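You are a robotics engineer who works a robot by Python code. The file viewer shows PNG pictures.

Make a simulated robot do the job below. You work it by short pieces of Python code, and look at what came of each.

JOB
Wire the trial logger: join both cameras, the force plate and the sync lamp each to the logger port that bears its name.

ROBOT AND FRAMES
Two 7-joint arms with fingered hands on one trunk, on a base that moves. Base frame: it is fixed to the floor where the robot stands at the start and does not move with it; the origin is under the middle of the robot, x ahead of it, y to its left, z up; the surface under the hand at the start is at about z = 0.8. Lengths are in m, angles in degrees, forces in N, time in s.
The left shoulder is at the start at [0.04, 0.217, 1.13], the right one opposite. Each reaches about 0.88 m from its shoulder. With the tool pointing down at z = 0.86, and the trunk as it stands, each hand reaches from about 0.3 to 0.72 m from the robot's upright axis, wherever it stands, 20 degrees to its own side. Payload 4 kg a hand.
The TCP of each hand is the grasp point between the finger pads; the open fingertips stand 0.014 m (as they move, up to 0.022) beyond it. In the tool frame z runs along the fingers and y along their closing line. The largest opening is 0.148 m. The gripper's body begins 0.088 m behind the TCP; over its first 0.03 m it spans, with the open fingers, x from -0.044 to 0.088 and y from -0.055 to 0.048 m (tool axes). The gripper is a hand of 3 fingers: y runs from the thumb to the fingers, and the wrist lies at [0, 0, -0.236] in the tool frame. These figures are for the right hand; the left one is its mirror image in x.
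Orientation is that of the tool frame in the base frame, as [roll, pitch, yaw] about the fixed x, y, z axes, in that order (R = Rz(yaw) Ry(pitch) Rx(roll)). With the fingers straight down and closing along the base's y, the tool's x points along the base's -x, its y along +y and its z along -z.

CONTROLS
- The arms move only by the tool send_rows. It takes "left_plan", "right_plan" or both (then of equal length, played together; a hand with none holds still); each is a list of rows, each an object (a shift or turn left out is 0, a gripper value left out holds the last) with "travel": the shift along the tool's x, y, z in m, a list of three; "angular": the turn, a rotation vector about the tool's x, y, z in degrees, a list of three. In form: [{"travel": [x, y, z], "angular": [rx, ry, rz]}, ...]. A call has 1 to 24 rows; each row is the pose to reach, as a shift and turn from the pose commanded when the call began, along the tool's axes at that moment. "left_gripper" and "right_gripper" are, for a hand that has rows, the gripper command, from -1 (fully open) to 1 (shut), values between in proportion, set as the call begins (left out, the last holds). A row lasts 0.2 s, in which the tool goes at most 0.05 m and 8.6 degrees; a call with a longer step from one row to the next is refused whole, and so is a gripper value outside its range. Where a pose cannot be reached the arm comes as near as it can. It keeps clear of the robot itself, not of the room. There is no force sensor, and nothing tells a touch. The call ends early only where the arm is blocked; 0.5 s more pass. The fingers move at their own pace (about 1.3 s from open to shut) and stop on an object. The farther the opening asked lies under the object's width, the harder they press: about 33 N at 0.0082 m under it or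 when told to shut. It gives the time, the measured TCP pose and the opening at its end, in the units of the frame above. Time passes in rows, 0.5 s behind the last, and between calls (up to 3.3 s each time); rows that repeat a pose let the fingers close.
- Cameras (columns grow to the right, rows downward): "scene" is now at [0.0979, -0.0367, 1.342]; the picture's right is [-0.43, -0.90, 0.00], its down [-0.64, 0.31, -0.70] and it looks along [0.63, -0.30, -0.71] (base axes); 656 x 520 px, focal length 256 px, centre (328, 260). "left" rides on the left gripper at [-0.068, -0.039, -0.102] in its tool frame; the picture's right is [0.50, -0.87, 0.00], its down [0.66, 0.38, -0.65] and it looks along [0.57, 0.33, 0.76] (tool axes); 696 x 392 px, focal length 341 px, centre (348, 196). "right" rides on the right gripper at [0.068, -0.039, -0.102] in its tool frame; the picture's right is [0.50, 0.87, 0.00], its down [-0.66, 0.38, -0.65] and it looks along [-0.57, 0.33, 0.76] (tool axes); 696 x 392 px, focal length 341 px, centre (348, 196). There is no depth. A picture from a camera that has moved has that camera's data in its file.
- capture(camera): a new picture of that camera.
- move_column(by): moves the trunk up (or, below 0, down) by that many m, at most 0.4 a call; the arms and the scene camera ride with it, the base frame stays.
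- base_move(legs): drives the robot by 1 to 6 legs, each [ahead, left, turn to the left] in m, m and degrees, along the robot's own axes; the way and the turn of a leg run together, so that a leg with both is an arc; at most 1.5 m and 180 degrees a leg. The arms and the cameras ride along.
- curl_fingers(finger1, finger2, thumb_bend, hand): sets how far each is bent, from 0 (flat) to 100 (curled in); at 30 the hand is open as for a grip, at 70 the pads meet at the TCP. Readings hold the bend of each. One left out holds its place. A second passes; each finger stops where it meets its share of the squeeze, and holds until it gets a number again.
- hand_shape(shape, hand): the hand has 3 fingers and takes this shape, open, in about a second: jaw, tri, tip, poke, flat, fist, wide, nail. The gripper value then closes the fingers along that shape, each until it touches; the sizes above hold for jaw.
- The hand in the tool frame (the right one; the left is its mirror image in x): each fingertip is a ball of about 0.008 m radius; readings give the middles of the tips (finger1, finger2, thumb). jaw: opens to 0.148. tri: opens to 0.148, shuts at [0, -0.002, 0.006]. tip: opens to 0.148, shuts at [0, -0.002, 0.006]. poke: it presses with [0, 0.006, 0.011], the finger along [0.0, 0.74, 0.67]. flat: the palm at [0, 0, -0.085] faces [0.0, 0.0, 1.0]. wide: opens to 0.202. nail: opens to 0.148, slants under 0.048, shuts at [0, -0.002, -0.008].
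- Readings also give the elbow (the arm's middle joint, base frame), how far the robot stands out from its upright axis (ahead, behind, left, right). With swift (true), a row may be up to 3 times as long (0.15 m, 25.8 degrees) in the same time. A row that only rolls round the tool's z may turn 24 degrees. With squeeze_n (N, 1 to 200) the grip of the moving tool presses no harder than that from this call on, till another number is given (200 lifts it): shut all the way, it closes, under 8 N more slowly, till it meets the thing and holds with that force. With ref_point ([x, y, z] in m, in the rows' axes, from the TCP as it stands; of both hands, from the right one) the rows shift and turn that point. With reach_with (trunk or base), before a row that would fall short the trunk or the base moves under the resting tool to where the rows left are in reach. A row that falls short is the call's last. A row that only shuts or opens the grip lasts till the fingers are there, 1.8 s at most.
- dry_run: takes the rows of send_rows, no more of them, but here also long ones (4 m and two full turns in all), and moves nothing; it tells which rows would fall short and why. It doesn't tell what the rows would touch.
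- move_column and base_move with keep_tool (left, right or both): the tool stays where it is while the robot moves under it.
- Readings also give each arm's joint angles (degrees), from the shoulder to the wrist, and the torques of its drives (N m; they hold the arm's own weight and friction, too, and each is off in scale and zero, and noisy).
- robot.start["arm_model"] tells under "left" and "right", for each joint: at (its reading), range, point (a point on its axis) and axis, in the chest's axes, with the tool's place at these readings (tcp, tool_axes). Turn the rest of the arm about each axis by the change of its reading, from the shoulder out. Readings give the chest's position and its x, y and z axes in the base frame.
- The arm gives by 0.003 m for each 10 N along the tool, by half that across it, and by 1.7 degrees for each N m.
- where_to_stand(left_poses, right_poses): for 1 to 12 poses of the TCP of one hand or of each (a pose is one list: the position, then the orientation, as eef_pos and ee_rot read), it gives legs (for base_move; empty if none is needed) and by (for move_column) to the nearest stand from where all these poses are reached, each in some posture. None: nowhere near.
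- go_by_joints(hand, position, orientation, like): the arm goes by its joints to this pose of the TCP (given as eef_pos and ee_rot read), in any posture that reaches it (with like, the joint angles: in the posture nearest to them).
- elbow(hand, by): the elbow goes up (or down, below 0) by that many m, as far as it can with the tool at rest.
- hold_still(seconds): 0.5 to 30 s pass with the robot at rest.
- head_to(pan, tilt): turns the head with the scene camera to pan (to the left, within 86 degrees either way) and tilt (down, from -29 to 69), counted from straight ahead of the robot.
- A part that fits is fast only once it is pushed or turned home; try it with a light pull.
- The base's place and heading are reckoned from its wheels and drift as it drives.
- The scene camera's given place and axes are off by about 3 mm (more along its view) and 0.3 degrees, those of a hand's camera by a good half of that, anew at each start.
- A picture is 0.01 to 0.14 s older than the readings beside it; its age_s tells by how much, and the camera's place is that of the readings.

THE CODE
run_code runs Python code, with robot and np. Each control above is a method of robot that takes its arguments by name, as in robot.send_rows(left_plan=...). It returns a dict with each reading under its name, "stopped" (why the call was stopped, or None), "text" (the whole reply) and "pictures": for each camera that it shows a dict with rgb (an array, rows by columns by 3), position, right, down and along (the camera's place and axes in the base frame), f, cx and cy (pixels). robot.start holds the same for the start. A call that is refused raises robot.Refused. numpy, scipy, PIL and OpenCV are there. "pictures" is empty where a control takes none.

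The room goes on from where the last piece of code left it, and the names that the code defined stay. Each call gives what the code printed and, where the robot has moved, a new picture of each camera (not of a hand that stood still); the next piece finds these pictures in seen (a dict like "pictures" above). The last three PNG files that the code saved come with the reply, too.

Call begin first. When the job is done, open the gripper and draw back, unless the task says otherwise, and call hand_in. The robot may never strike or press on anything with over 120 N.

Request:
begin()

```text
The code runs in /workdir/runs/start0.
time: 0.0
left_eef_pos: [0.449, 0.0553, 1.1561]
left_ee_rot: [180.0, -0.2, 180.0]
left_grip_width: 0.1479
left_shape: jaw
left_bend: [30.0, 30.0, 30.0]
left_fingertips: [[-0.0715, 0.0411, 0.0046], [0.071, 0.0408, 0.0057], [0.0002, -0.0823, 0.0061]]
left_joint angles: [126.0, 18.6, -94.4, 87.7, -98.3, 121.9, -61.6]
left_joint torques: [15.92, 0.1, 4.51, -2.07, -0.06, 0.02, -0.02]
left_elbow: [0.3259, 0.3058, 1.3379]
right_eef_pos: [0.3561, -0.3625, 1.1701]
right_ee_rot: [179.9, 0.0, 180.0]
right_grip_width: 0.1479
right_shape: jaw
right_bend: [30.0, 30.0, 30.0]
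right_fingertips: [[0.0715, 0.0405, 0.0057], [-0.0716, 0.0411, 0.0055], [-0.0002, -0.0817, 0.0066]]
right_joint angles: [-2.3, 142.7, 11.6, 105.5, -67.6, 98.7, 78.4]
right_joint torques: [9.62, 8.98, 4.53, -3.36, -0.01, 0.04, 0.0]
right_elbow: [0.0814, -0.4309, 1.4225]
trunk travel left (down, up): [-0.3, 0.206]
robot x, y, heading: [0.004, -0.001, -0.1]
stands out: [0.544, 0.276, 0.369, 0.511]
chest position: [0.0041, -0.0014, 1.1286]
chest axes: [[1.0, 0.0, -0.0036], [0.0, 1.0, 0.0011], [0.0036, -0.0011, 1.0]]
head pan, tilt: [-25.7, 45.2]
at 0 s; pictures: scene, right, left
```

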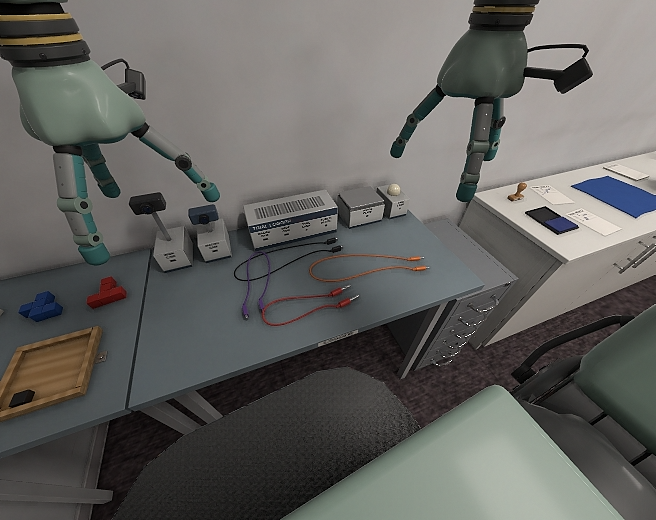

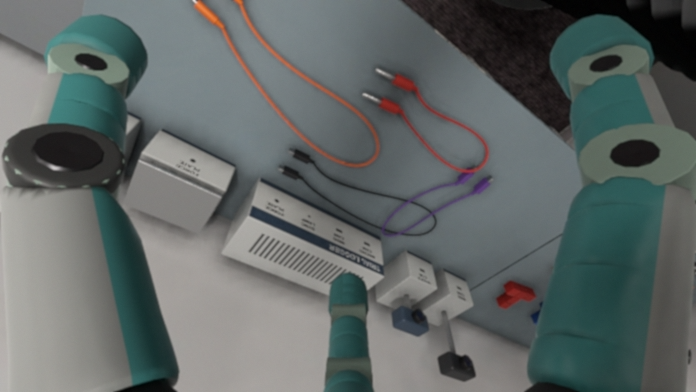

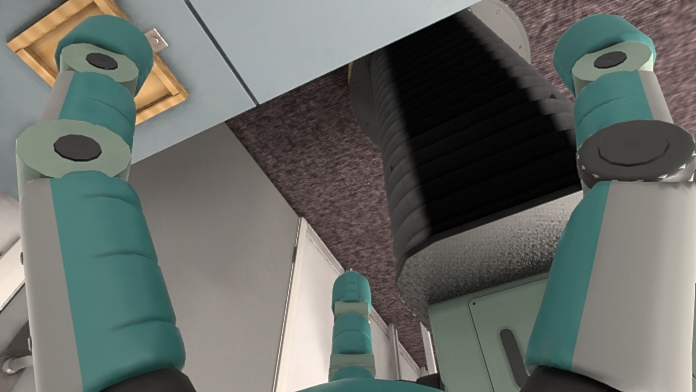

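```python
import numpy as np, cv2, json
from PIL import Image
from scipy.spatial.transform import Rotation as Rot
st=robot.start
print(st.keys())
for k,v in st['pictures'].items():
    print(k,{a:(b if a!='rgb' else b.shape) for a,b in v.items()})
print(json.dumps(st['arm_model']))
def crop(p,x0,y0,x1,y1,s,name):
    im=Image.fromarray(np.asarray(p['rgb'])[y0:y1,x0:x1].astype(np.uint8)).resize((int((x1-x0)*s),int((y1-y0)*s)),Image.BICUBIC)
    im.save(name)
crop(st['pictures']['scene'],110,160,450,350,4,'a.png')
crop(st['pictures']['right'],100,0,520,392,3,'b.png')
```

```text
dict_keys(['stopped', 'text', 'time', 'left_eef_pos', 'left_ee_rot', 'left_grip_width', 'left_shape', 'left_bend', 'left_fingertips', 'left_joint angles', 'left_joint torques', 'left_elbow', 'right_eef_pos', 'right_ee_rot', 'right_grip_width', 'right_shape', 'right_bend', 'right_fingertips', 'right_joint angles', 'right_joint torques', 'right_elbow', 'trunk travel left (down, up)', 'robot x, y, heading', 'stands out', 'chest position', 'chest axes', 'head pan, tilt', 'pictures', 'arm_model'])
scene {'position': array([ 0.0979, -0.0367,  1.342 ]), 'right': array([-4.331e-01, -9.014e-01,  5.000e-04]), 'down': array([-0.6421,  0.308 , -0.7021]), 'along': array([ 0.6326, -0.3044, -0.7121]), 'f': 256.5, 'cx': 328.0, 'cy': 260.0, 'age_s': 0.047, 'rgb': (520, 656, 3)}
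right {'position': array([ 0.2881, -0.4026,  1.2714]), 'right': array([-0.4985,  0.8668,  0.0039]), 'down': array([0.6575, 0.3752, 0.6534]), 'along': array([ 0.5649,  0.3283, -0.757 ]), 'f': 341.2, 'cx': 348.0, 'cy': 196.0, 'age_s': 0.019, 'rgb': (392, 696, 3)}
left {'position': array([0.516 , 0.0165, 1.2597]), 'right': array([-0.4989, -0.8667,  0.0011]), 'down': array([-0.6546,  0.3776,  0.6548]), 'along': array([-0.568 ,  0.326 , -0.7558]), 'f': 341.2, 'cx': 348.0, 'cy': 196.0, 'age_s': 0.037, 'rgb': (392, 696, 3)}
{"left": {"at": [125.95, 18.63, -94.4, 87.74, -98.27, 121.87, -61.64], "range": [[-66.0, 170.0], [-23.0, 147.0], [-147.0, 147.0], [2.0, 144.0], [-164.0, 164.0], [-164.0, 164.0], [-172.0, 172.0]], "point": [[0.036, 0.1477, 0.0008], [0.036, 0.2178, 0.0007], [0.1198, 0.2529, 0.0619], [0.3245, 0.3063, 0.2086], [0.3767, 0.2343, 0.2385], [0.4395, 0.0584, 0.2666], [0.4398, 0.0583, 0.2116]], "axis": [[0.0, -1.0, 0.0011], [-0.59, 0.0009, 0.8074], [-0.7651, -0.3202, -0.5587], [0.5685, 0.0717, -0.8196], [-0.3324, 0.9313, -0.1491], [0.4078, 0.763, 0.5016], [-0.0061, 0.0014, 1.0]], "slides": [false, false, false, false, false, false, false], "tcp": [0.4409, 0.0581, 0.031], "tool_axes": [[-1.0, -0.0007, -0.0061], [-0.0007, 1.0, -0.0014], [0.0061, -0.0014, -1.0]]}, "right": {"at": [-2.3, 142.7, 11.64, 105.52, -67.6, 98.75, 78.41], "range": [[-66.0, 170.0], [-23.0, 147.0], [-147.0, 147.0], [2.0, 144.0], [-164.0, 164.0], [-164.0, 164.0], [-172.0, 172.0]], "point": [[0.036, -0.1452, 0.0011], [0.036, -0.2153, 0.0012], [0.0392, -0.2816, 0.0884], [0.0762, -0.4315, 0.2944], [0.1684, -0.4196, 0.3066], [0.3459, -0.3598, 0.282], [0.3463, -0.3598, 0.227]], "axis": [[0.0, -1.0, 0.0011], [-0.9993, 0.0, 0.0366], [0.0291, -0.6051, 0.7956], [-0.1799, 0.7798, 0.5996], [0.9396, 0.3166, -0.1299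], [0.1775, 0.8481, -0.4993], [0.0067, -0.0003, -1.0]], "slides": [false, false, false, false, false, false, false], "tcp": [0.3475, -0.3598, 0.0463], "tool_axes": [[-1.0, 0.0002, -0.0067], [0.0002, 1.0, -0.0004], [0.0067, -0.0003, -1.0]]}}
at 0 s; pictures: a.png, b.png
```

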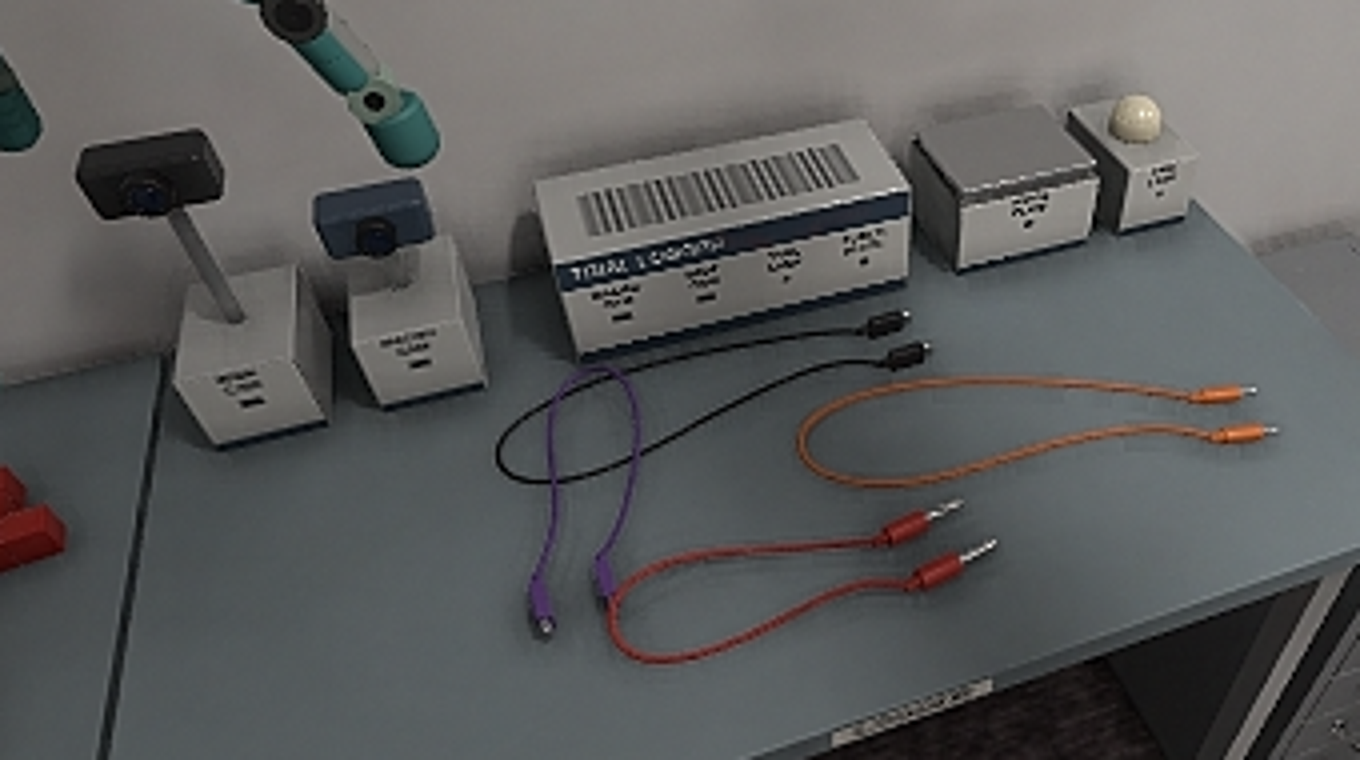

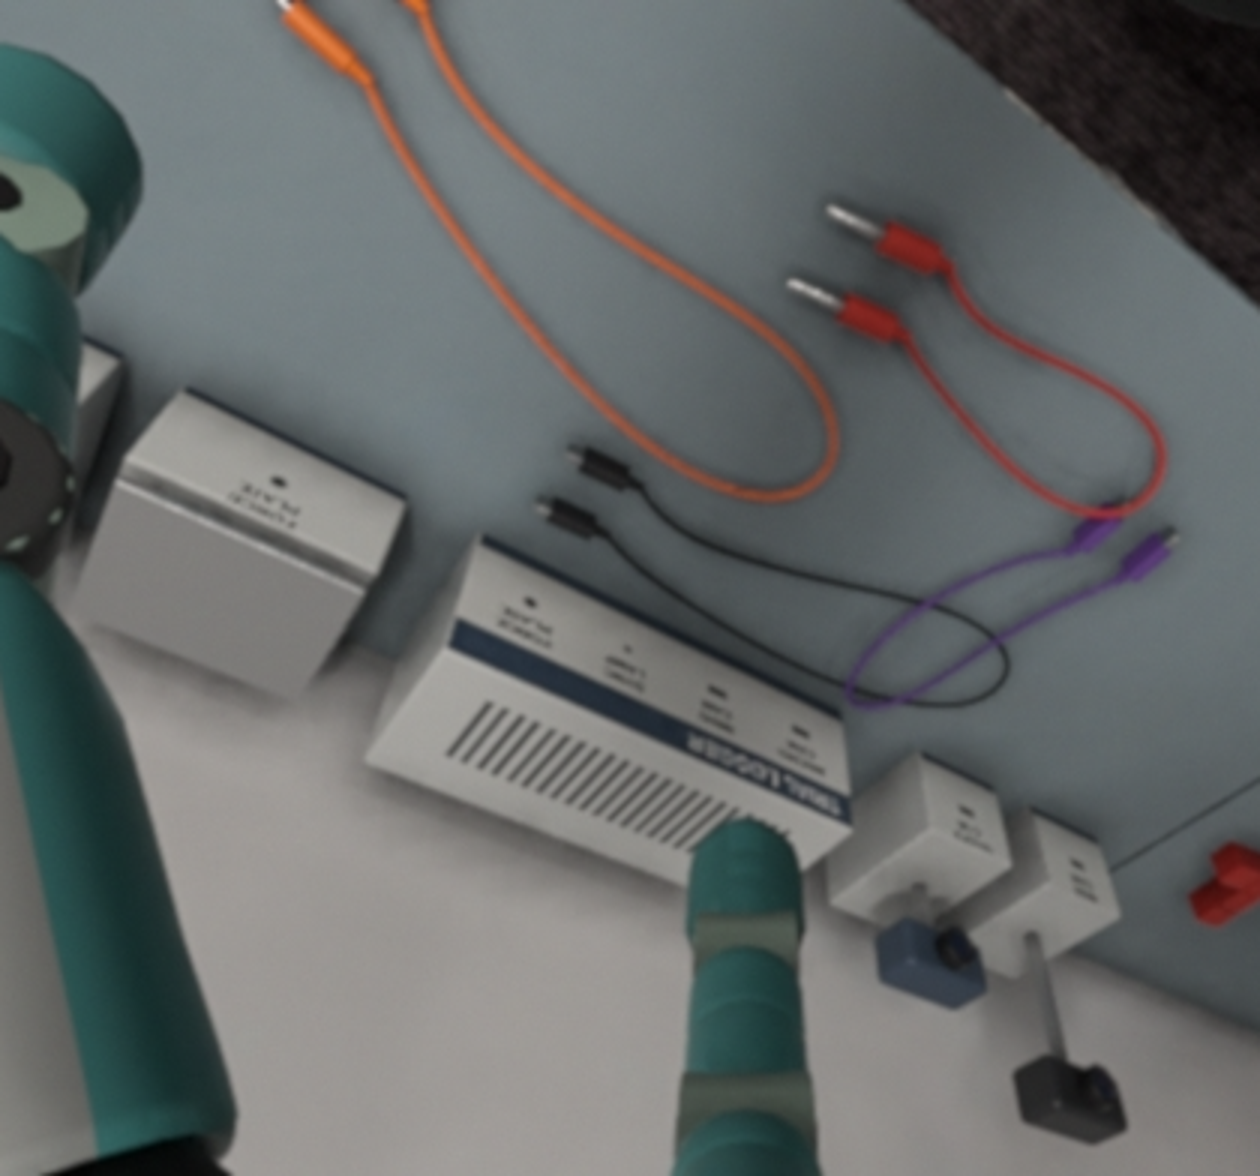

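```python
def ray(p,u,v):
    d=np.array(p['along'])+np.array(p['right'])*(u-p['cx'])/p['f']+np.array(p['down'])*(v-p['cy'])/p['f']
    return np.array(p['position']),d/np.linalg.norm(d)
def onz(p,u,v,z=0.8):
    o,d=ray(p,u,v); return o+d*(z-o[2])/d[2]
def proj(p,X):
    X=np.array(X)-np.array(p['position'])
    z=X@np.array(p['along'])
    return np.stack([p['cx']+p['f']*(X@np.array(p['right']))/z,p['cy']+p['f']*(X@np.array(p['down']))/z],-1)
def tri(obs):
    A=np.zeros((3,3));b=np.zeros(3)
    for p,u,v in obs:
        o,d=ray(p,u,v);M=np.eye(3)-np.outer(d,d);A+=M;b+=M@o
    X=np.linalg.solve(A,b)
    return X,[np.round(proj(p,X)-[u,v],1) for p,u,v in obs]
np.set_printoptions(precision=4,suppress=True,linewidth=160)
S=st['pictures']['scene'];Rr=st['pictures']['right']
def s4(x,y): return (S,110+x/4,160+y/4)
def r3(x,y): return (Rr,100+x/3,y/3)
for n,a,b in [('red tip1',(962,503),(790,284)),('red tip2',(997,543),(828,210)),('logger bl',(580,361),(842,712)),('logger br',(908,283),(482,538)),('logger top fl',(553,267),(852,828)),('logger top fr',(912,192),(450,643)),('logger top br',(866,120),(368,762)),('fp bl',(957,272),(406,497)),('fp br',(1088,243),(187,388)),('port FP',(864,261),(530,602)),('port macro',(622,316),(801,732)),('purple tip',(546,630),(1176,538)),('black tip',(910,314),(537,505)),('macro port',(420,364),(967,812)),('wide port',(252,402),(1078,864)),('fp port',(1028,224),(278,482))]:
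    print(n,*tri([s4(*a),r3(*b)]))
for n,a in [('edge1',(750,760)),('edge2',(1360,548)),('back',(1195,200)),('back2',(165,355)),('or1',(1215,395)),('or2',(1240,433)),('lamp bl',(1118,235)),('lamp br',(1187,218))]:
    print(n,onz(*s4(*a)))
```

```text
red tip1 [ 0.4584 -0.2774  0.8081] [array([0.3, 0.3]), array([-0.1,  0.8])]
red tip2 [ 0.4194 -0.2812  0.8091] [array([0.3, 0.3]), array([-0.1,  0.8])]
logger bl [ 0.7056 -0.0841  0.8031] [array([0.7, 1.1]), array([-0.2,  1.9])]
logger br [ 0.6784 -0.3501  0.8078] [array([0.4, 0.6]), array([-0.1,  1.3])]
logger top fl [ 0.7082 -0.0831  0.8937] [array([0.3, 0.6]), array([-0.1,  1.1])]
logger top fr [ 0.677  -0.3502  0.8966] [array([0.4, 0.7]), array([-0.3,  1.6])]
logger top br [ 0.781  -0.3602  0.9018] [array([0.2, 0.3]), array([-0.2,  0.7])]
fp bl [ 0.6773 -0.3966  0.8031] [array([0.6, 0.8]), array([-0.2,  2. ])]
fp br [ 0.6617 -0.5158  0.8065] [array([0.4, 0.5]), array([-0. ,  1.4])]
port FP [ 0.6844 -0.3134  0.8379] [array([0.5, 0.8]), array([-0.2,  1.6])]
port macro [ 0.7014 -0.1214  0.8389] [array([0.5, 0.8]), array([-0.2,  1.4])]
purple tip [ 0.4783 -0.0061  0.811 ] [array([0.4, 0.6]), array([-0.2,  1. ])]
black tip [ 0.6389 -0.332   0.8112] [array([0.5, 0.7]), array([-0.2,  1.6])]
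macro port [0.715  0.0228 0.8379] [array([0.3, 0.6]), array([-0.1,  0.9])]
wide port [0.7243 0.1323 0.8384] [array([0.5, 0.7]), array([-0.1,  1.1])]
fp port [ 0.6709 -0.4572  0.838 ] [array([0.4, 0.6]), array([-0.2,  1.6])]
edge1 [ 0.3573 -0.0871  0.8   ]
edge2 [ 0.3205 -0.4958  0.8   ]
back [ 0.6836 -0.6476  0.8   ]
back2 [0.8606 0.2044 0.8   ]
or1 [ 0.4735 -0.5012  0.8   ]
or2 [ 0.4348 -0.4926  0.8   ]
lamp bl [ 0.6697 -0.5525  0.8   ]
lamp br [ 0.664  -0.6233  0.8   ]
at 0 s; pictures: none, as the robot has not moved
```

```python
import time
last=dict(st)
def upd(r):
    global last
    for k,v in r.items():
        if k!='pictures': last[k]=v
    if r.get('stopped'): print('STOPPED:',r['stopped'])
    return r
Z=[{"travel":[0,0,0]}]
r=upd(robot.head_to(pan=5,tilt=30))
for sh in ['tip','tri','nail']:
    r=upd(robot.hand_shape(shape=sh,hand='left'))
    print(sh,r['left_grip_width'],r['left_fingertips'],r['left_bend'])
    for g in [0.3,0.6,0.8,1.0]:
        r=upd(robot.send_rows(left_plan=Z,left_gripper=g))
        print('  ',g,r['left_grip_width'],r['left_fingertips'],r['left_bend'])
    crop(r['pictures']['scene'],150,50,500,400,3,sh+'.png') if 'scene' in r['pictures'] else print(r['pictures'].keys())
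print(r['text'])
```

```text
tip 0.1479 [[-0.0715, 0.0411, 0.0046], [0.071, 0.0408, 0.0057], [0.0002, -0.0823, 0.0061]] [30.0, 30.0, 30.0]
   0.3 0.0505 [[-0.0286, 0.0171, 0.0061], [0.029, 0.0169, 0.0061], [0.0001, -0.0338, 0.0066]] [56.0, 56.0, 56.0]
   0.6 0.0309 [[-0.0177, 0.0106, 0.005], [0.0181, 0.0108, 0.0055], [-0.0001, -0.0223, 0.0041]] [63.0, 63.0, 61.0]
   0.8 0.0139 [[-0.0074, 0.0037, 0.004], [0.0081, 0.0038, 0.004], [0.0001, -0.0118, 0.0041]] [70.0, 70.0, 66.0]
   1.0 0.0001 [[-0.0052, 0.0029, 0.006], [0.0048, 0.0029, 0.006], [0.0003, -0.0059, 0.0049]] [71.0, 71.0, 70.0]
dict_keys([])
tri 0.1426 [[-0.0655, 0.0385, 0.008], [0.0659, 0.038, 0.0079], [0.001, -0.0787, 0.0081]] [33.0, 33.0, 32.0]
   0.3 0.0516 [[-0.0298, 0.0157, 0.0049], [0.0281, 0.0162, 0.0046], [-0.001, -0.0334, 0.007]] [57.0, 57.0, 56.0]
   0.6 0.0294 [[-0.0184, 0.0111, 0.0041], [0.0184, 0.0102, 0.005], [-0.0002, -0.0223, 0.0052]] [63.0, 63.0, 62.0]
   0.8 0.0148 [[-0.011, 0.005, 0.0049], [0.0102, 0.0062, 0.004], [0.0, -0.0133, 0.0058]] [69.0, 69.0, 66.0]
   1.0 0.0 [[-0.0045, 0.004, 0.0061], [0.005, 0.0037, 0.0056], [-0.0001, -0.0052, 0.0052]] [71.0, 71.0, 70.0]
dict_keys([])
nail 0.1389 [[-0.0637, 0.0367, 0.0097], [0.0627, 0.0367, 0.0087], [-0.0001, -0.0746, 0.0096]] [34.0, 34.0, 33.0]
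   0.3 0.0515 [[-0.0292, 0.0166, -0.0061], [0.029, 0.0173, -0.0061], [-0.0015, -0.0345, -0.0061]] [59.0, 59.0, 48.0]
   0.6 0.0267 [[-0.0177, 0.0105, -0.0079], [0.0177, 0.0106, -0.008], [-0.0001, -0.0227, -0.0079]] [68.0, 68.0, 55.0]
   0.8 0.0139 [[-0.0101, 0.0062, -0.0101], [0.0102, 0.006, -0.0101], [0.0005, -0.0138, -0.0099]] [74.0, 74.0, 60.0]
   1.0 0.0003 [[-0.0041, 0.0029, -0.0084], [0.0058, 0.0038, -0.0091], [-0.0003, -0.0043, -0.009]] [75.0, 75.0, 84.0]
dict_keys([])
time: 23.0
left_eef_pos: [0.4486, 0.0573, 1.1572]
left_ee_rot: [179.9, -0.2, 180.0]
left_grip_width: 0.0003
left_shape: nail
left_bend: [75.0, 75.0, 84.0]
left_fingertips: [[-0.0041, 0.0029, -0.0084], [0.0058, 0.0038, -0.0091], [-0.0003, -0.0043, -0.009]]
left_joint angles: [126.1, 18.8, -94.4, 87.9, -98.2, 122.0, -61.8]
left_joint torques: [15.61, 0.38, 4.47, -2.47, -0.05, 0.02, -0.01]
left_elbow: [0.3286, 0.3055, 1.3376]
right_eef_pos: [0.3564, -0.3628, 1.17]
right_ee_rot: [179.8, -0.1, 180.0]
right_grip_width: 0.1479
right_shape: jaw
right_bend: [30.0, 30.0, 30.0]
right_fingertips: [[0.0715, 0.0405, 0.0057], [-0.0716, 0.0411, 0.0055], [-0.0002, -0.0817, 0.0066]]
right_joint angles: [-2.4, 142.7, 11.6, 105.4, -67.6, 98.8, 78.3]
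right_joint torques: [9.56, 8.87, 4.43, -3.48, 0.01, 0.02, 0.01]
right_elbow: [0.0863, -0.4349, 1.4234]
left joints allow a turn about the tool's z of: [110.0, -250.0]
trunk travel left (down, up): [-0.3, 0.206]
robot x, y, heading: [0.004, -0.001, -0.1]
stands out: [0.543, 0.276, 0.37, 0.511]
chest position: [0.0041, -0.0013, 1.1286]
chest axes: [[1.0, 0.0, -0.0036], [0.0, 1.0, 0.0011], [0.0036, -0.0011, 1.0]]
head pan, tilt: [5.0, 30.0]
at 23 s; pictures: scene, left
```

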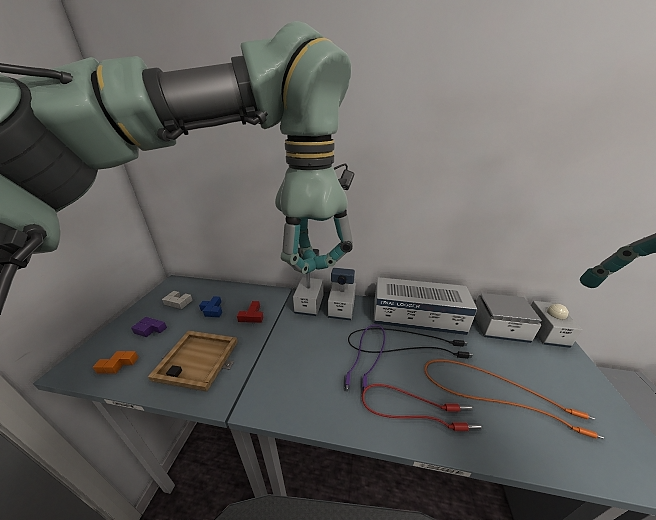

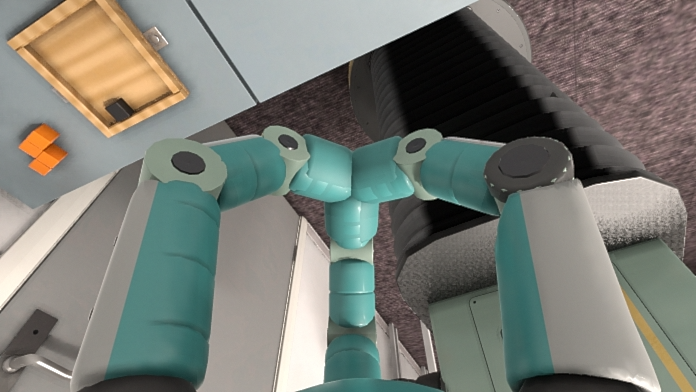

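```python
r=upd(robot.hand_shape(shape='jaw',hand='left'))
for i,(pa,ti) in enumerate([(-75,55),(0,69),(75,55)]):
    upd(robot.head_to(pan=pa,tilt=ti))
    r=robot.capture(camera='scene')
    crop(r['pictures']['scene'],0,0,656,520,1.5,f'l{i}.png')
upd(robot.head_to(pan=-20,tilt=40));
```

```text
at 32 s; pictures: scene, left, l0.png, l1.png, l2.png
```

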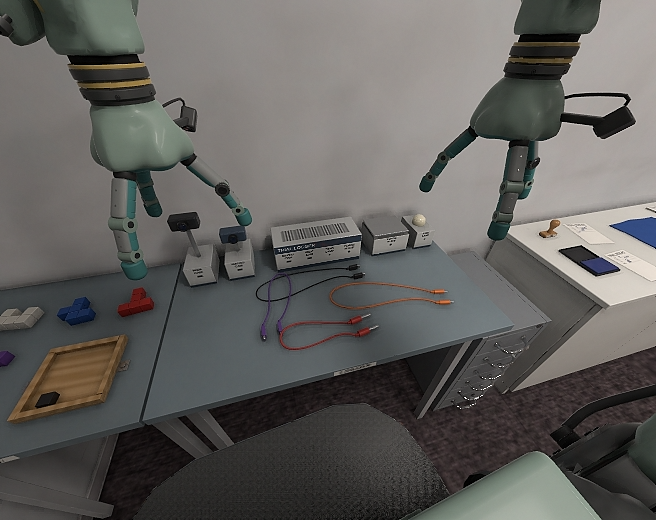

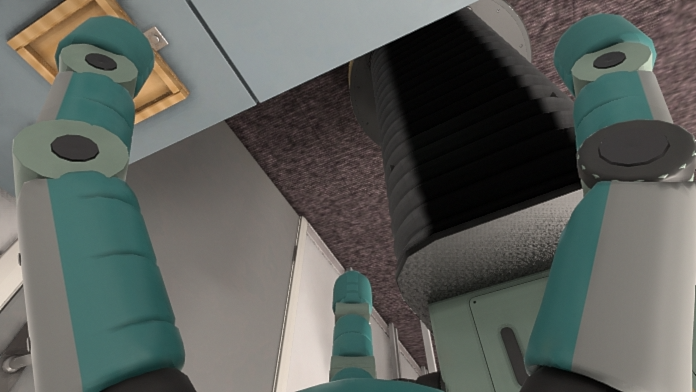

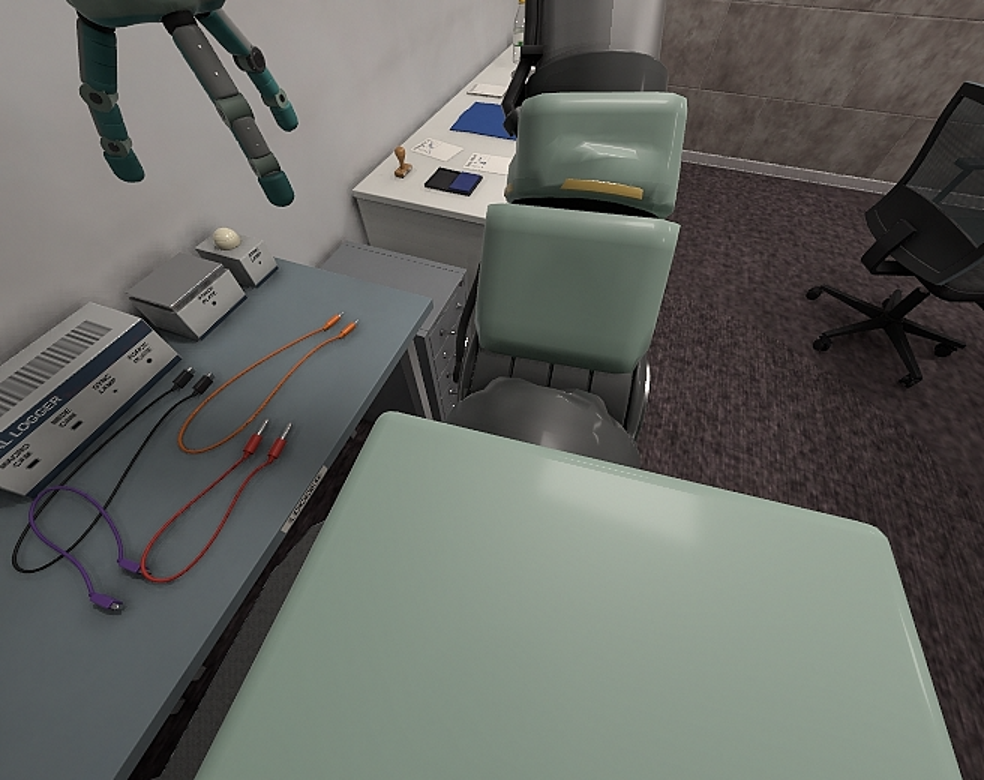

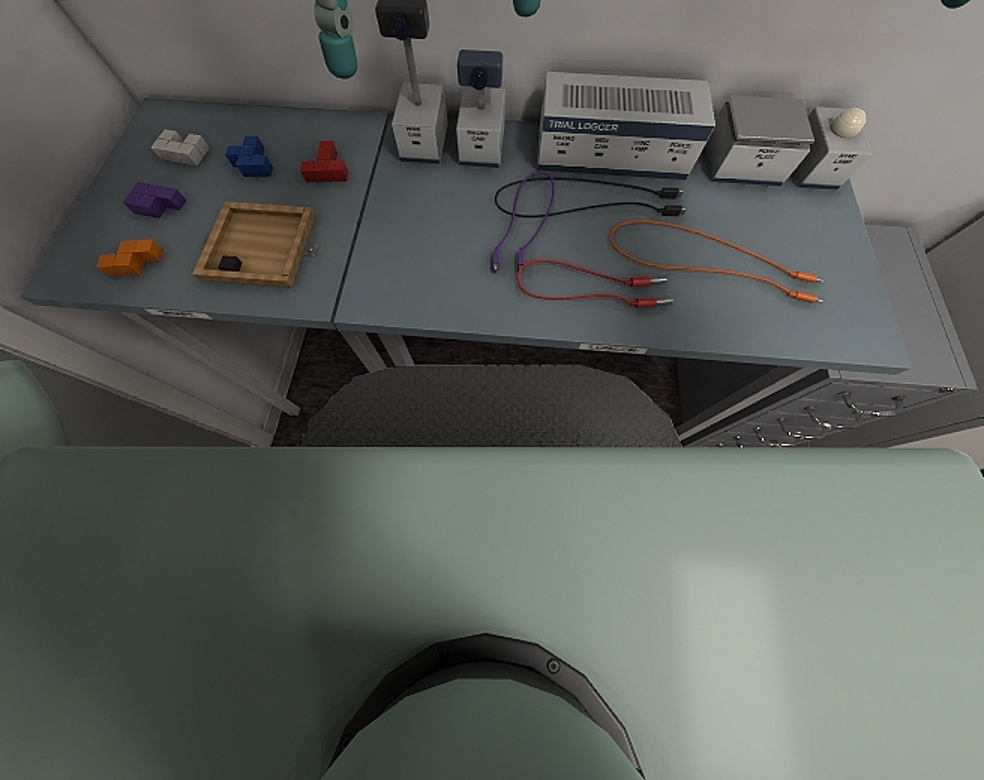

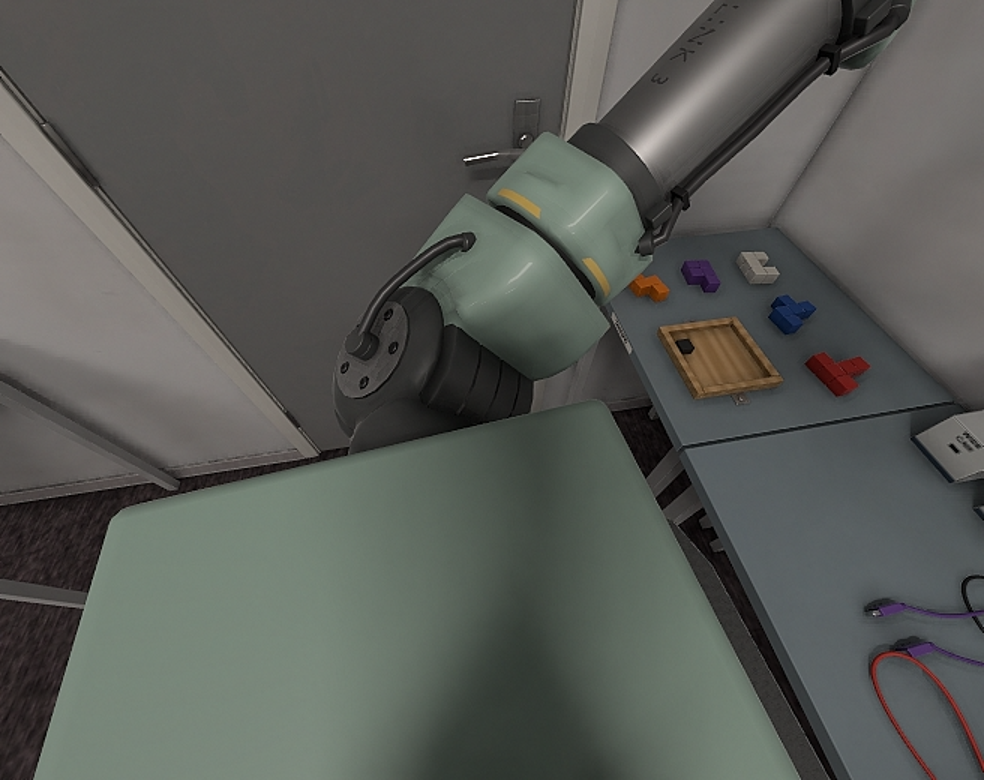

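```python
from scipy.optimize import least_squares
AM=st['arm_model']
def rpy2R(r): return Rot.from_euler('xyz',r,degrees=True).as_matrix()
def R2rpy(R): return Rot.from_matrix(R).as_euler('xyz',degrees=True)
def Rx(a): return Rot.from_euler('x',a,degrees=True).as_matrix()
def Ry(a): return Rot.from_euler('y',a,degrees=True).as_matrix()
def Rz(a): return Rot.from_euler('z',a,degrees=True).as_matrix()
def pose(h): return np.array(last[h+'_eef_pos']),rpy2R(last[h+'_ee_rot'])
def fk(h,q,pts=False):
    m=AM[h];R=np.eye(3);t=np.zeros(3);P=[]
    for i in range(7):
        a=np.array(m['axis'][i]);a/=np.linalg.norm(a);p=np.array(m['point'][i])
        P.append(R@p+t)
        Ri=Rot.from_rotvec(a*np.radians(q[i]-m['at'][i])).as_matrix()
        t=R@(p-Ri@p)+t;R=R@Ri
    C=np.array(last['chest axes']).T;c=np.array(last['chest position'])
    X=C@(R@np.array(m['tcp'])+t)+c;RR=C@R@np.array(m['tool_axes']).T
    if pts: return X,RR,np.array([C@p+c for p in P])
    return X,RR
for h in['left','right']:
    X,R,P=fk(h,last[h+'_joint angles'],True);print(X,R2rpy(R),pose(h)[0]);print(P)
r=upd(robot.base_move(legs=[[-0.02,-0.16,-5.7]]))
print(r['text'])
upd(robot.head_to(pan=0,tilt=42));
```

```text
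[0.4441 0.0579 1.159 ] [179.9962   0.1173 179.941 ] [0.4486 0.0574 1.1571]
[[0.0401 0.1464 1.1294]
 [0.0401 0.2165 1.1294]
 [0.1239 0.2518 1.1905]
 [0.3286 0.3058 1.337 ]
 [0.3808 0.2338 1.3667]
 [0.4437 0.0579 1.3946]
 [0.4438 0.0579 1.3396]]
[ 0.3521 -0.3615  1.173 ] [179.9286   0.1045 179.9693] [ 0.3564 -0.3628  1.1701]
[[ 0.0401 -0.1465  1.1294]
 [ 0.0401 -0.2166  1.1294]
 [ 0.0438 -0.283   1.2165]
 [ 0.0819 -0.4331  1.4222]
 [ 0.1741 -0.4214  1.434 ]
 [ 0.3517 -0.3619  1.4088]
 [ 0.3518 -0.3618  1.3538]]
time: 33.7
left_eef_pos: [0.4227, -0.1489, 1.1577]
left_ee_rot: [179.7, -0.1, 174.6]
left_grip_width: 0.1466
left_shape: jaw
left_bend: [30.0, 30.0, 30.0]
left_fingertips: [[-0.0713, 0.0414, 0.0062], [0.0714, 0.0402, 0.0061], [0.0004, -0.0814, 0.0058]]
left_joint angles: [126.1, 18.7, -94.4, 87.9, -98.2, 122.1, -61.6]
left_joint torques: [15.98, 1.69, 4.76, -1.7, -0.07, 0.02, 0.0]
left_elbow: [0.3283, 0.1147, 1.3386]
right_eef_pos: [0.2913, -0.5568, 1.1703]
right_ee_rot: [179.7, 0.0, 174.5]
right_grip_width: 0.1479
right_shape: jaw
right_bend: [30.0, 30.0, 30.0]
right_fingertips: [[0.0715, 0.0405, 0.0057], [-0.0716, 0.0411, 0.0055], [-0.0002, -0.0817, 0.0066]]
right_joint angles: [-2.3, 142.6, 11.6, 105.5, -67.6, 98.8, 78.4]
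right_joint torques: [9.27, 9.39, 5.18, -3.26, 0.1, 0.0, 0.05]
right_elbow: [0.0118, -0.5975, 1.4221]
trunk travel left (down, up): [-0.3, 0.206]
robot x, y, heading: [-0.0242, -0.1563, -5.4]
stands out: [0.542, 0.276, 0.367, 0.514]
chest position: [-0.0238, -0.1633, 1.1292]
chest axes: [[0.9954, -0.0956, -0.0034], [0.0956, 0.9954, 0.0029], [0.0031, -0.0032, 1.0]]
head pan, tilt: [-19.9, 40.1]
at 35 s; pictures: scene, right, left
```

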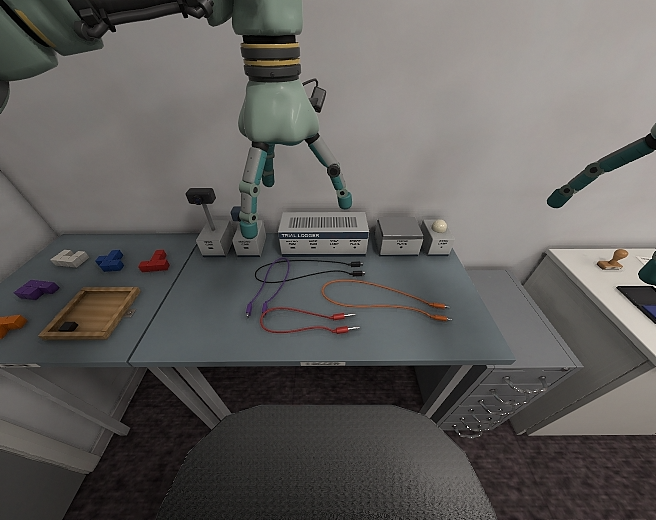

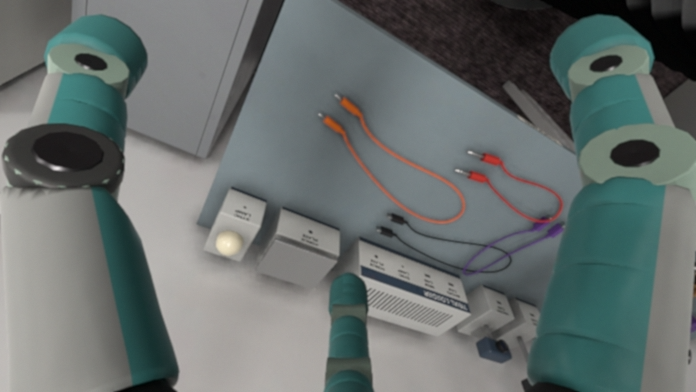

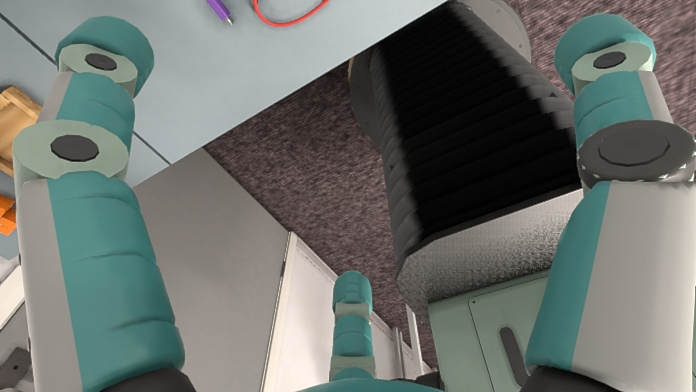

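```python
YAW=-5.7
R0={'left':Rx(180)@Rz(-210),'right':Rx(180)@Rz(30)}
def Rt(h,psi,th,phi,roll=0): return Rz(psi+YAW)@Rx(roll)@Ry(-th)@Rz(phi)@R0[h]
def rel(p0,Ra,p,R):
    return {"travel":(Ra.T@(np.array(p)-p0)).tolist(),"angular":Rot.from_matrix(Ra.T@R).as_rotvec(degrees=True).tolist()}
def interp(p0,Ra,p,R,step,ang):
    rv=Rot.from_matrix(Ra.T@R).as_rotvec()
    n=max(1,int(np.ceil(max(np.linalg.norm(p-p0)/step,np.degrees(np.linalg.norm(rv))/ang))))
    return [(p0+(p-p0)*k/n,Ra@Rot.from_rotvec(rv*k/n).as_matrix()) for k in range(1,n+1)]
PIC={}
def send(h,poses,start=None,**kw):
    p0,Ra=start if start is not None else pose(h)
    r=None
    while poses:
        ch,poses=poses[:24],poses[24:]
        r=upd(robot.send_rows(**{h+'_plan':[rel(p0,Ra,p,R) for p,R in ch]},**kw))
        PIC.update(r['pictures'])
        if r.get('stopped'): print(r['text'][-600:]);break
        p0,Ra=ch[-1]
    return r
def move(h,p=None,R=None,step=0.03,ang=7,via=(),quiet=False,**kw):
    p0,Ra=pose(h)
    p=p0 if p is None else np.array(p,float);R=Ra if R is None else R
    poses=[];a,b=p0,Ra
    for pp,RR in list(via)+[(p,R)]:
        pp=np.array(pp,float);poses+=interp(a,b,pp,RR,step,ang);a,b=pp,RR
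    r=send(h,poses,**kw)
    q,Q=pose(h)
    if not quiet: print(h,'at',q,'err mm',np.round((q-p)*1e3,1),'deg',np.round(Rot.from_matrix(Q@R.T).as_rotvec(degrees=True),1),'q',last[h+'_joint angles'])
    return r
def dry(h,wps):
    p0,Ra=pose(h)
    r=robot.dry_run(**{h+'_plan':[rel(p0,Ra,np.array(p,float),R) for p,R in wps]});print(r['text'])
def cap(c):
    p=robot.capture(camera=c)['pictures'][c];PIC[c]=p;return p
dry('left',[([0.46,-0.15,0.93],Rt('left',0,40,0)),([0.60,-0.3,0.95],Rt('left',0,40,0))])
dry('left',[([0.46,-0.15,0.93],Rt('left',-45,40,0)),([0.45,-0.25,0.81],Rt('left',-90,30,0)),([0.45,-0.25,0.9],Rt('left',-90,30,0)),([0.66,-0.3,0.84],Rt('left',0,30,0))])
```

```text
every row is in reach
left fingertips at the last pose, as now bent (base frame): [[0.642, -0.234, 0.973], [0.541, -0.296, 0.894], [0.627, -0.375, 0.973]]
every row is in reach
left fingertips at the last pose, as now bent (base frame): [[0.705, -0.235, 0.857], [0.592, -0.295, 0.795], [0.691, -0.376, 0.857]]
at 35 s; pictures: scene
```

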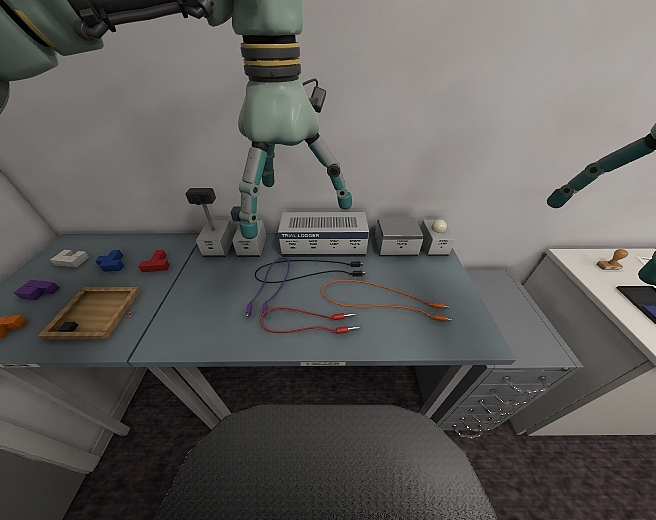

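```python
r=move('left',[0.52,-0.06,0.93],Rt('left',0,35,0),via=[([0.50,-0.10,1.05],Rt('left',0,35,0))])
V={}
V['p1']=cap('left')
crop(V['p1'],174,0,522,280,4,'a.png')
```

```text
left at [ 0.52   -0.0608  0.9308] err mm [ 0.  -0.8  0.8] deg [ 0.2 -0.1 -0. ] q [100.2, 38.4, -103.9, 124.2, -151.5, 93.3, 3.5]
at 38 s; pictures: scene, left, a.png
```

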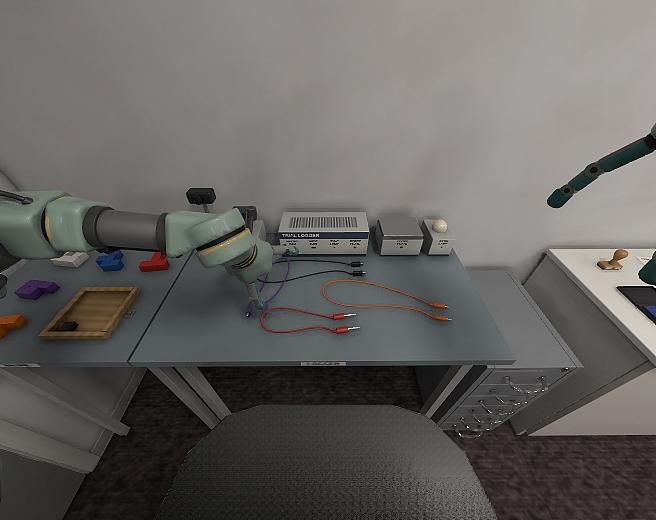

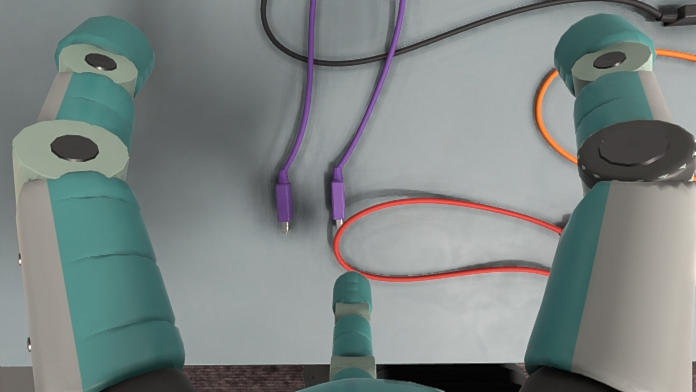

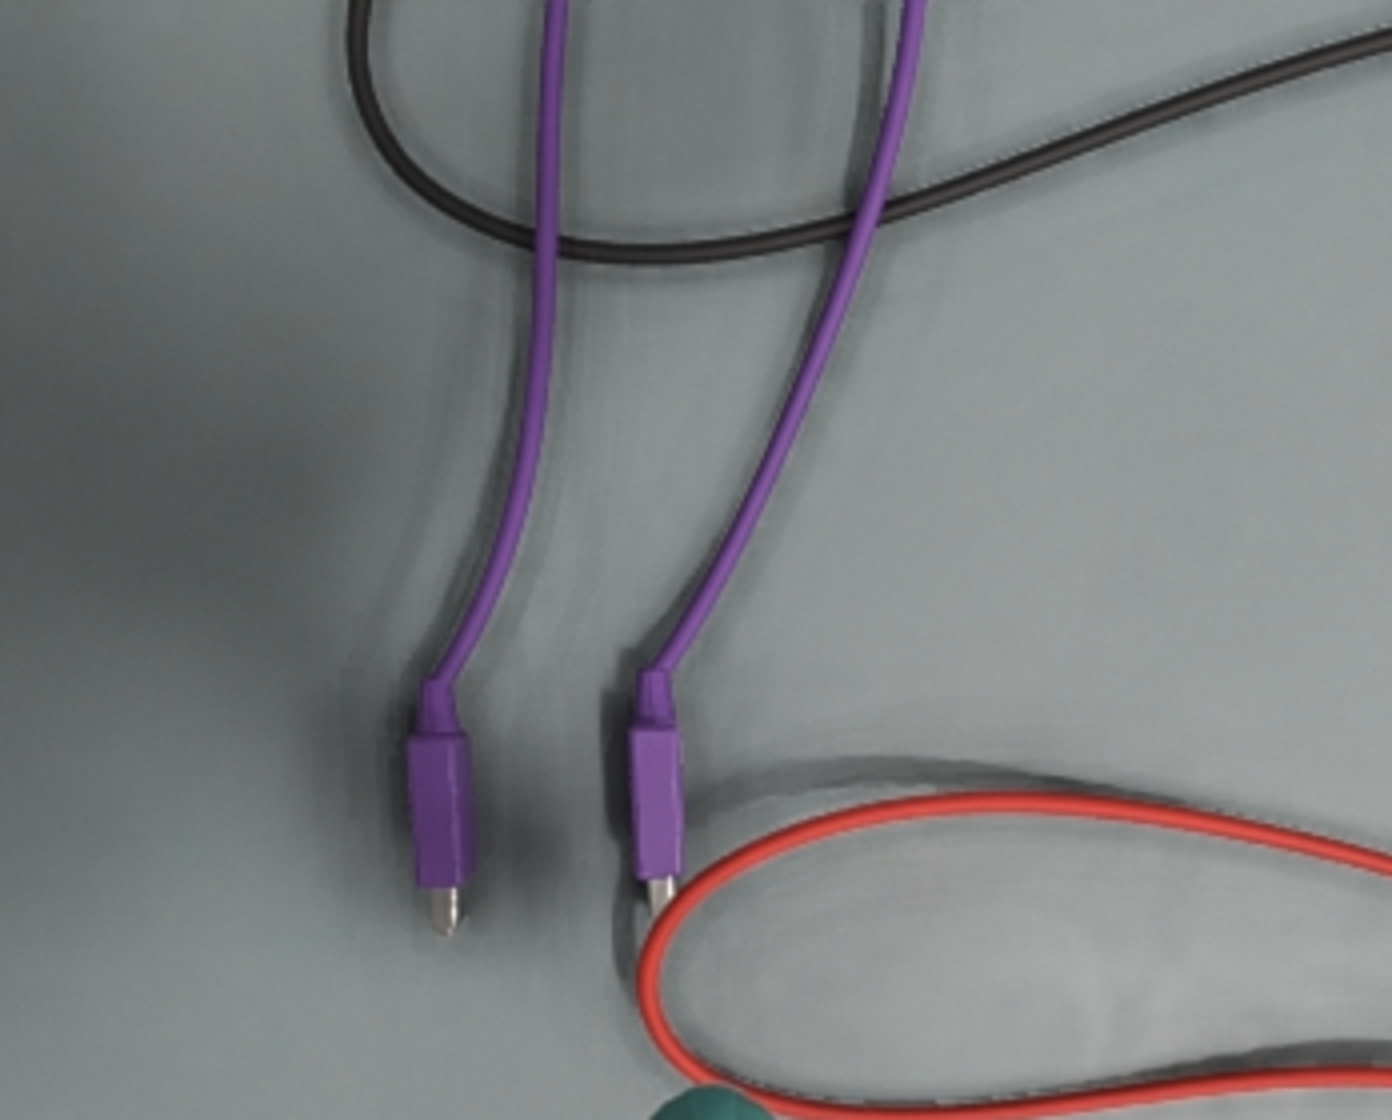

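```python
r=move('left',[0.47,-0.26,0.92],Rt('left',0,35,0)); V['p2']=cap('left'); crop(V['p2'],174,40,522,280,4,'a.png')
r=move('left',[0.50,-0.47,0.92],Rt('left',0,35,0)); V['p3']=cap('left'); crop(V['p3'],174,40,522,280,4,'b.png')
r=move('left',[0.60,-0.30,0.95],Rt('left',0,45,0)); V['p4']=cap('left'); crop(V['p4'],174,40,522,280,4,'c.png')
```

```text
left at [ 0.469  -0.2606  0.9202] err mm [-1.  -0.6  0.2] deg [-0.1 -0.1 -0.1] q [99.7, 4.8, -103.4, 110.9, -151.6, 102.9, 18.1]
left at [ 0.4975 -0.4444  0.9213] err mm [-2.5 25.6  1.3] deg [-0.1  0.3  0.1] q [89.8, -23.1, -91.2, 63.2, -157.6, 104.8, -5.4]
left at [ 0.603  -0.3006  0.9519] err mm [ 3.  -0.6  1.9] deg [-0.1 -0.1 -0.3] q [101.3, -0.3, -106.9, 84.4, -149.0, 86.2, 9.7]
at 44 s; pictures: scene, left, a.png, b.png, c.png
```

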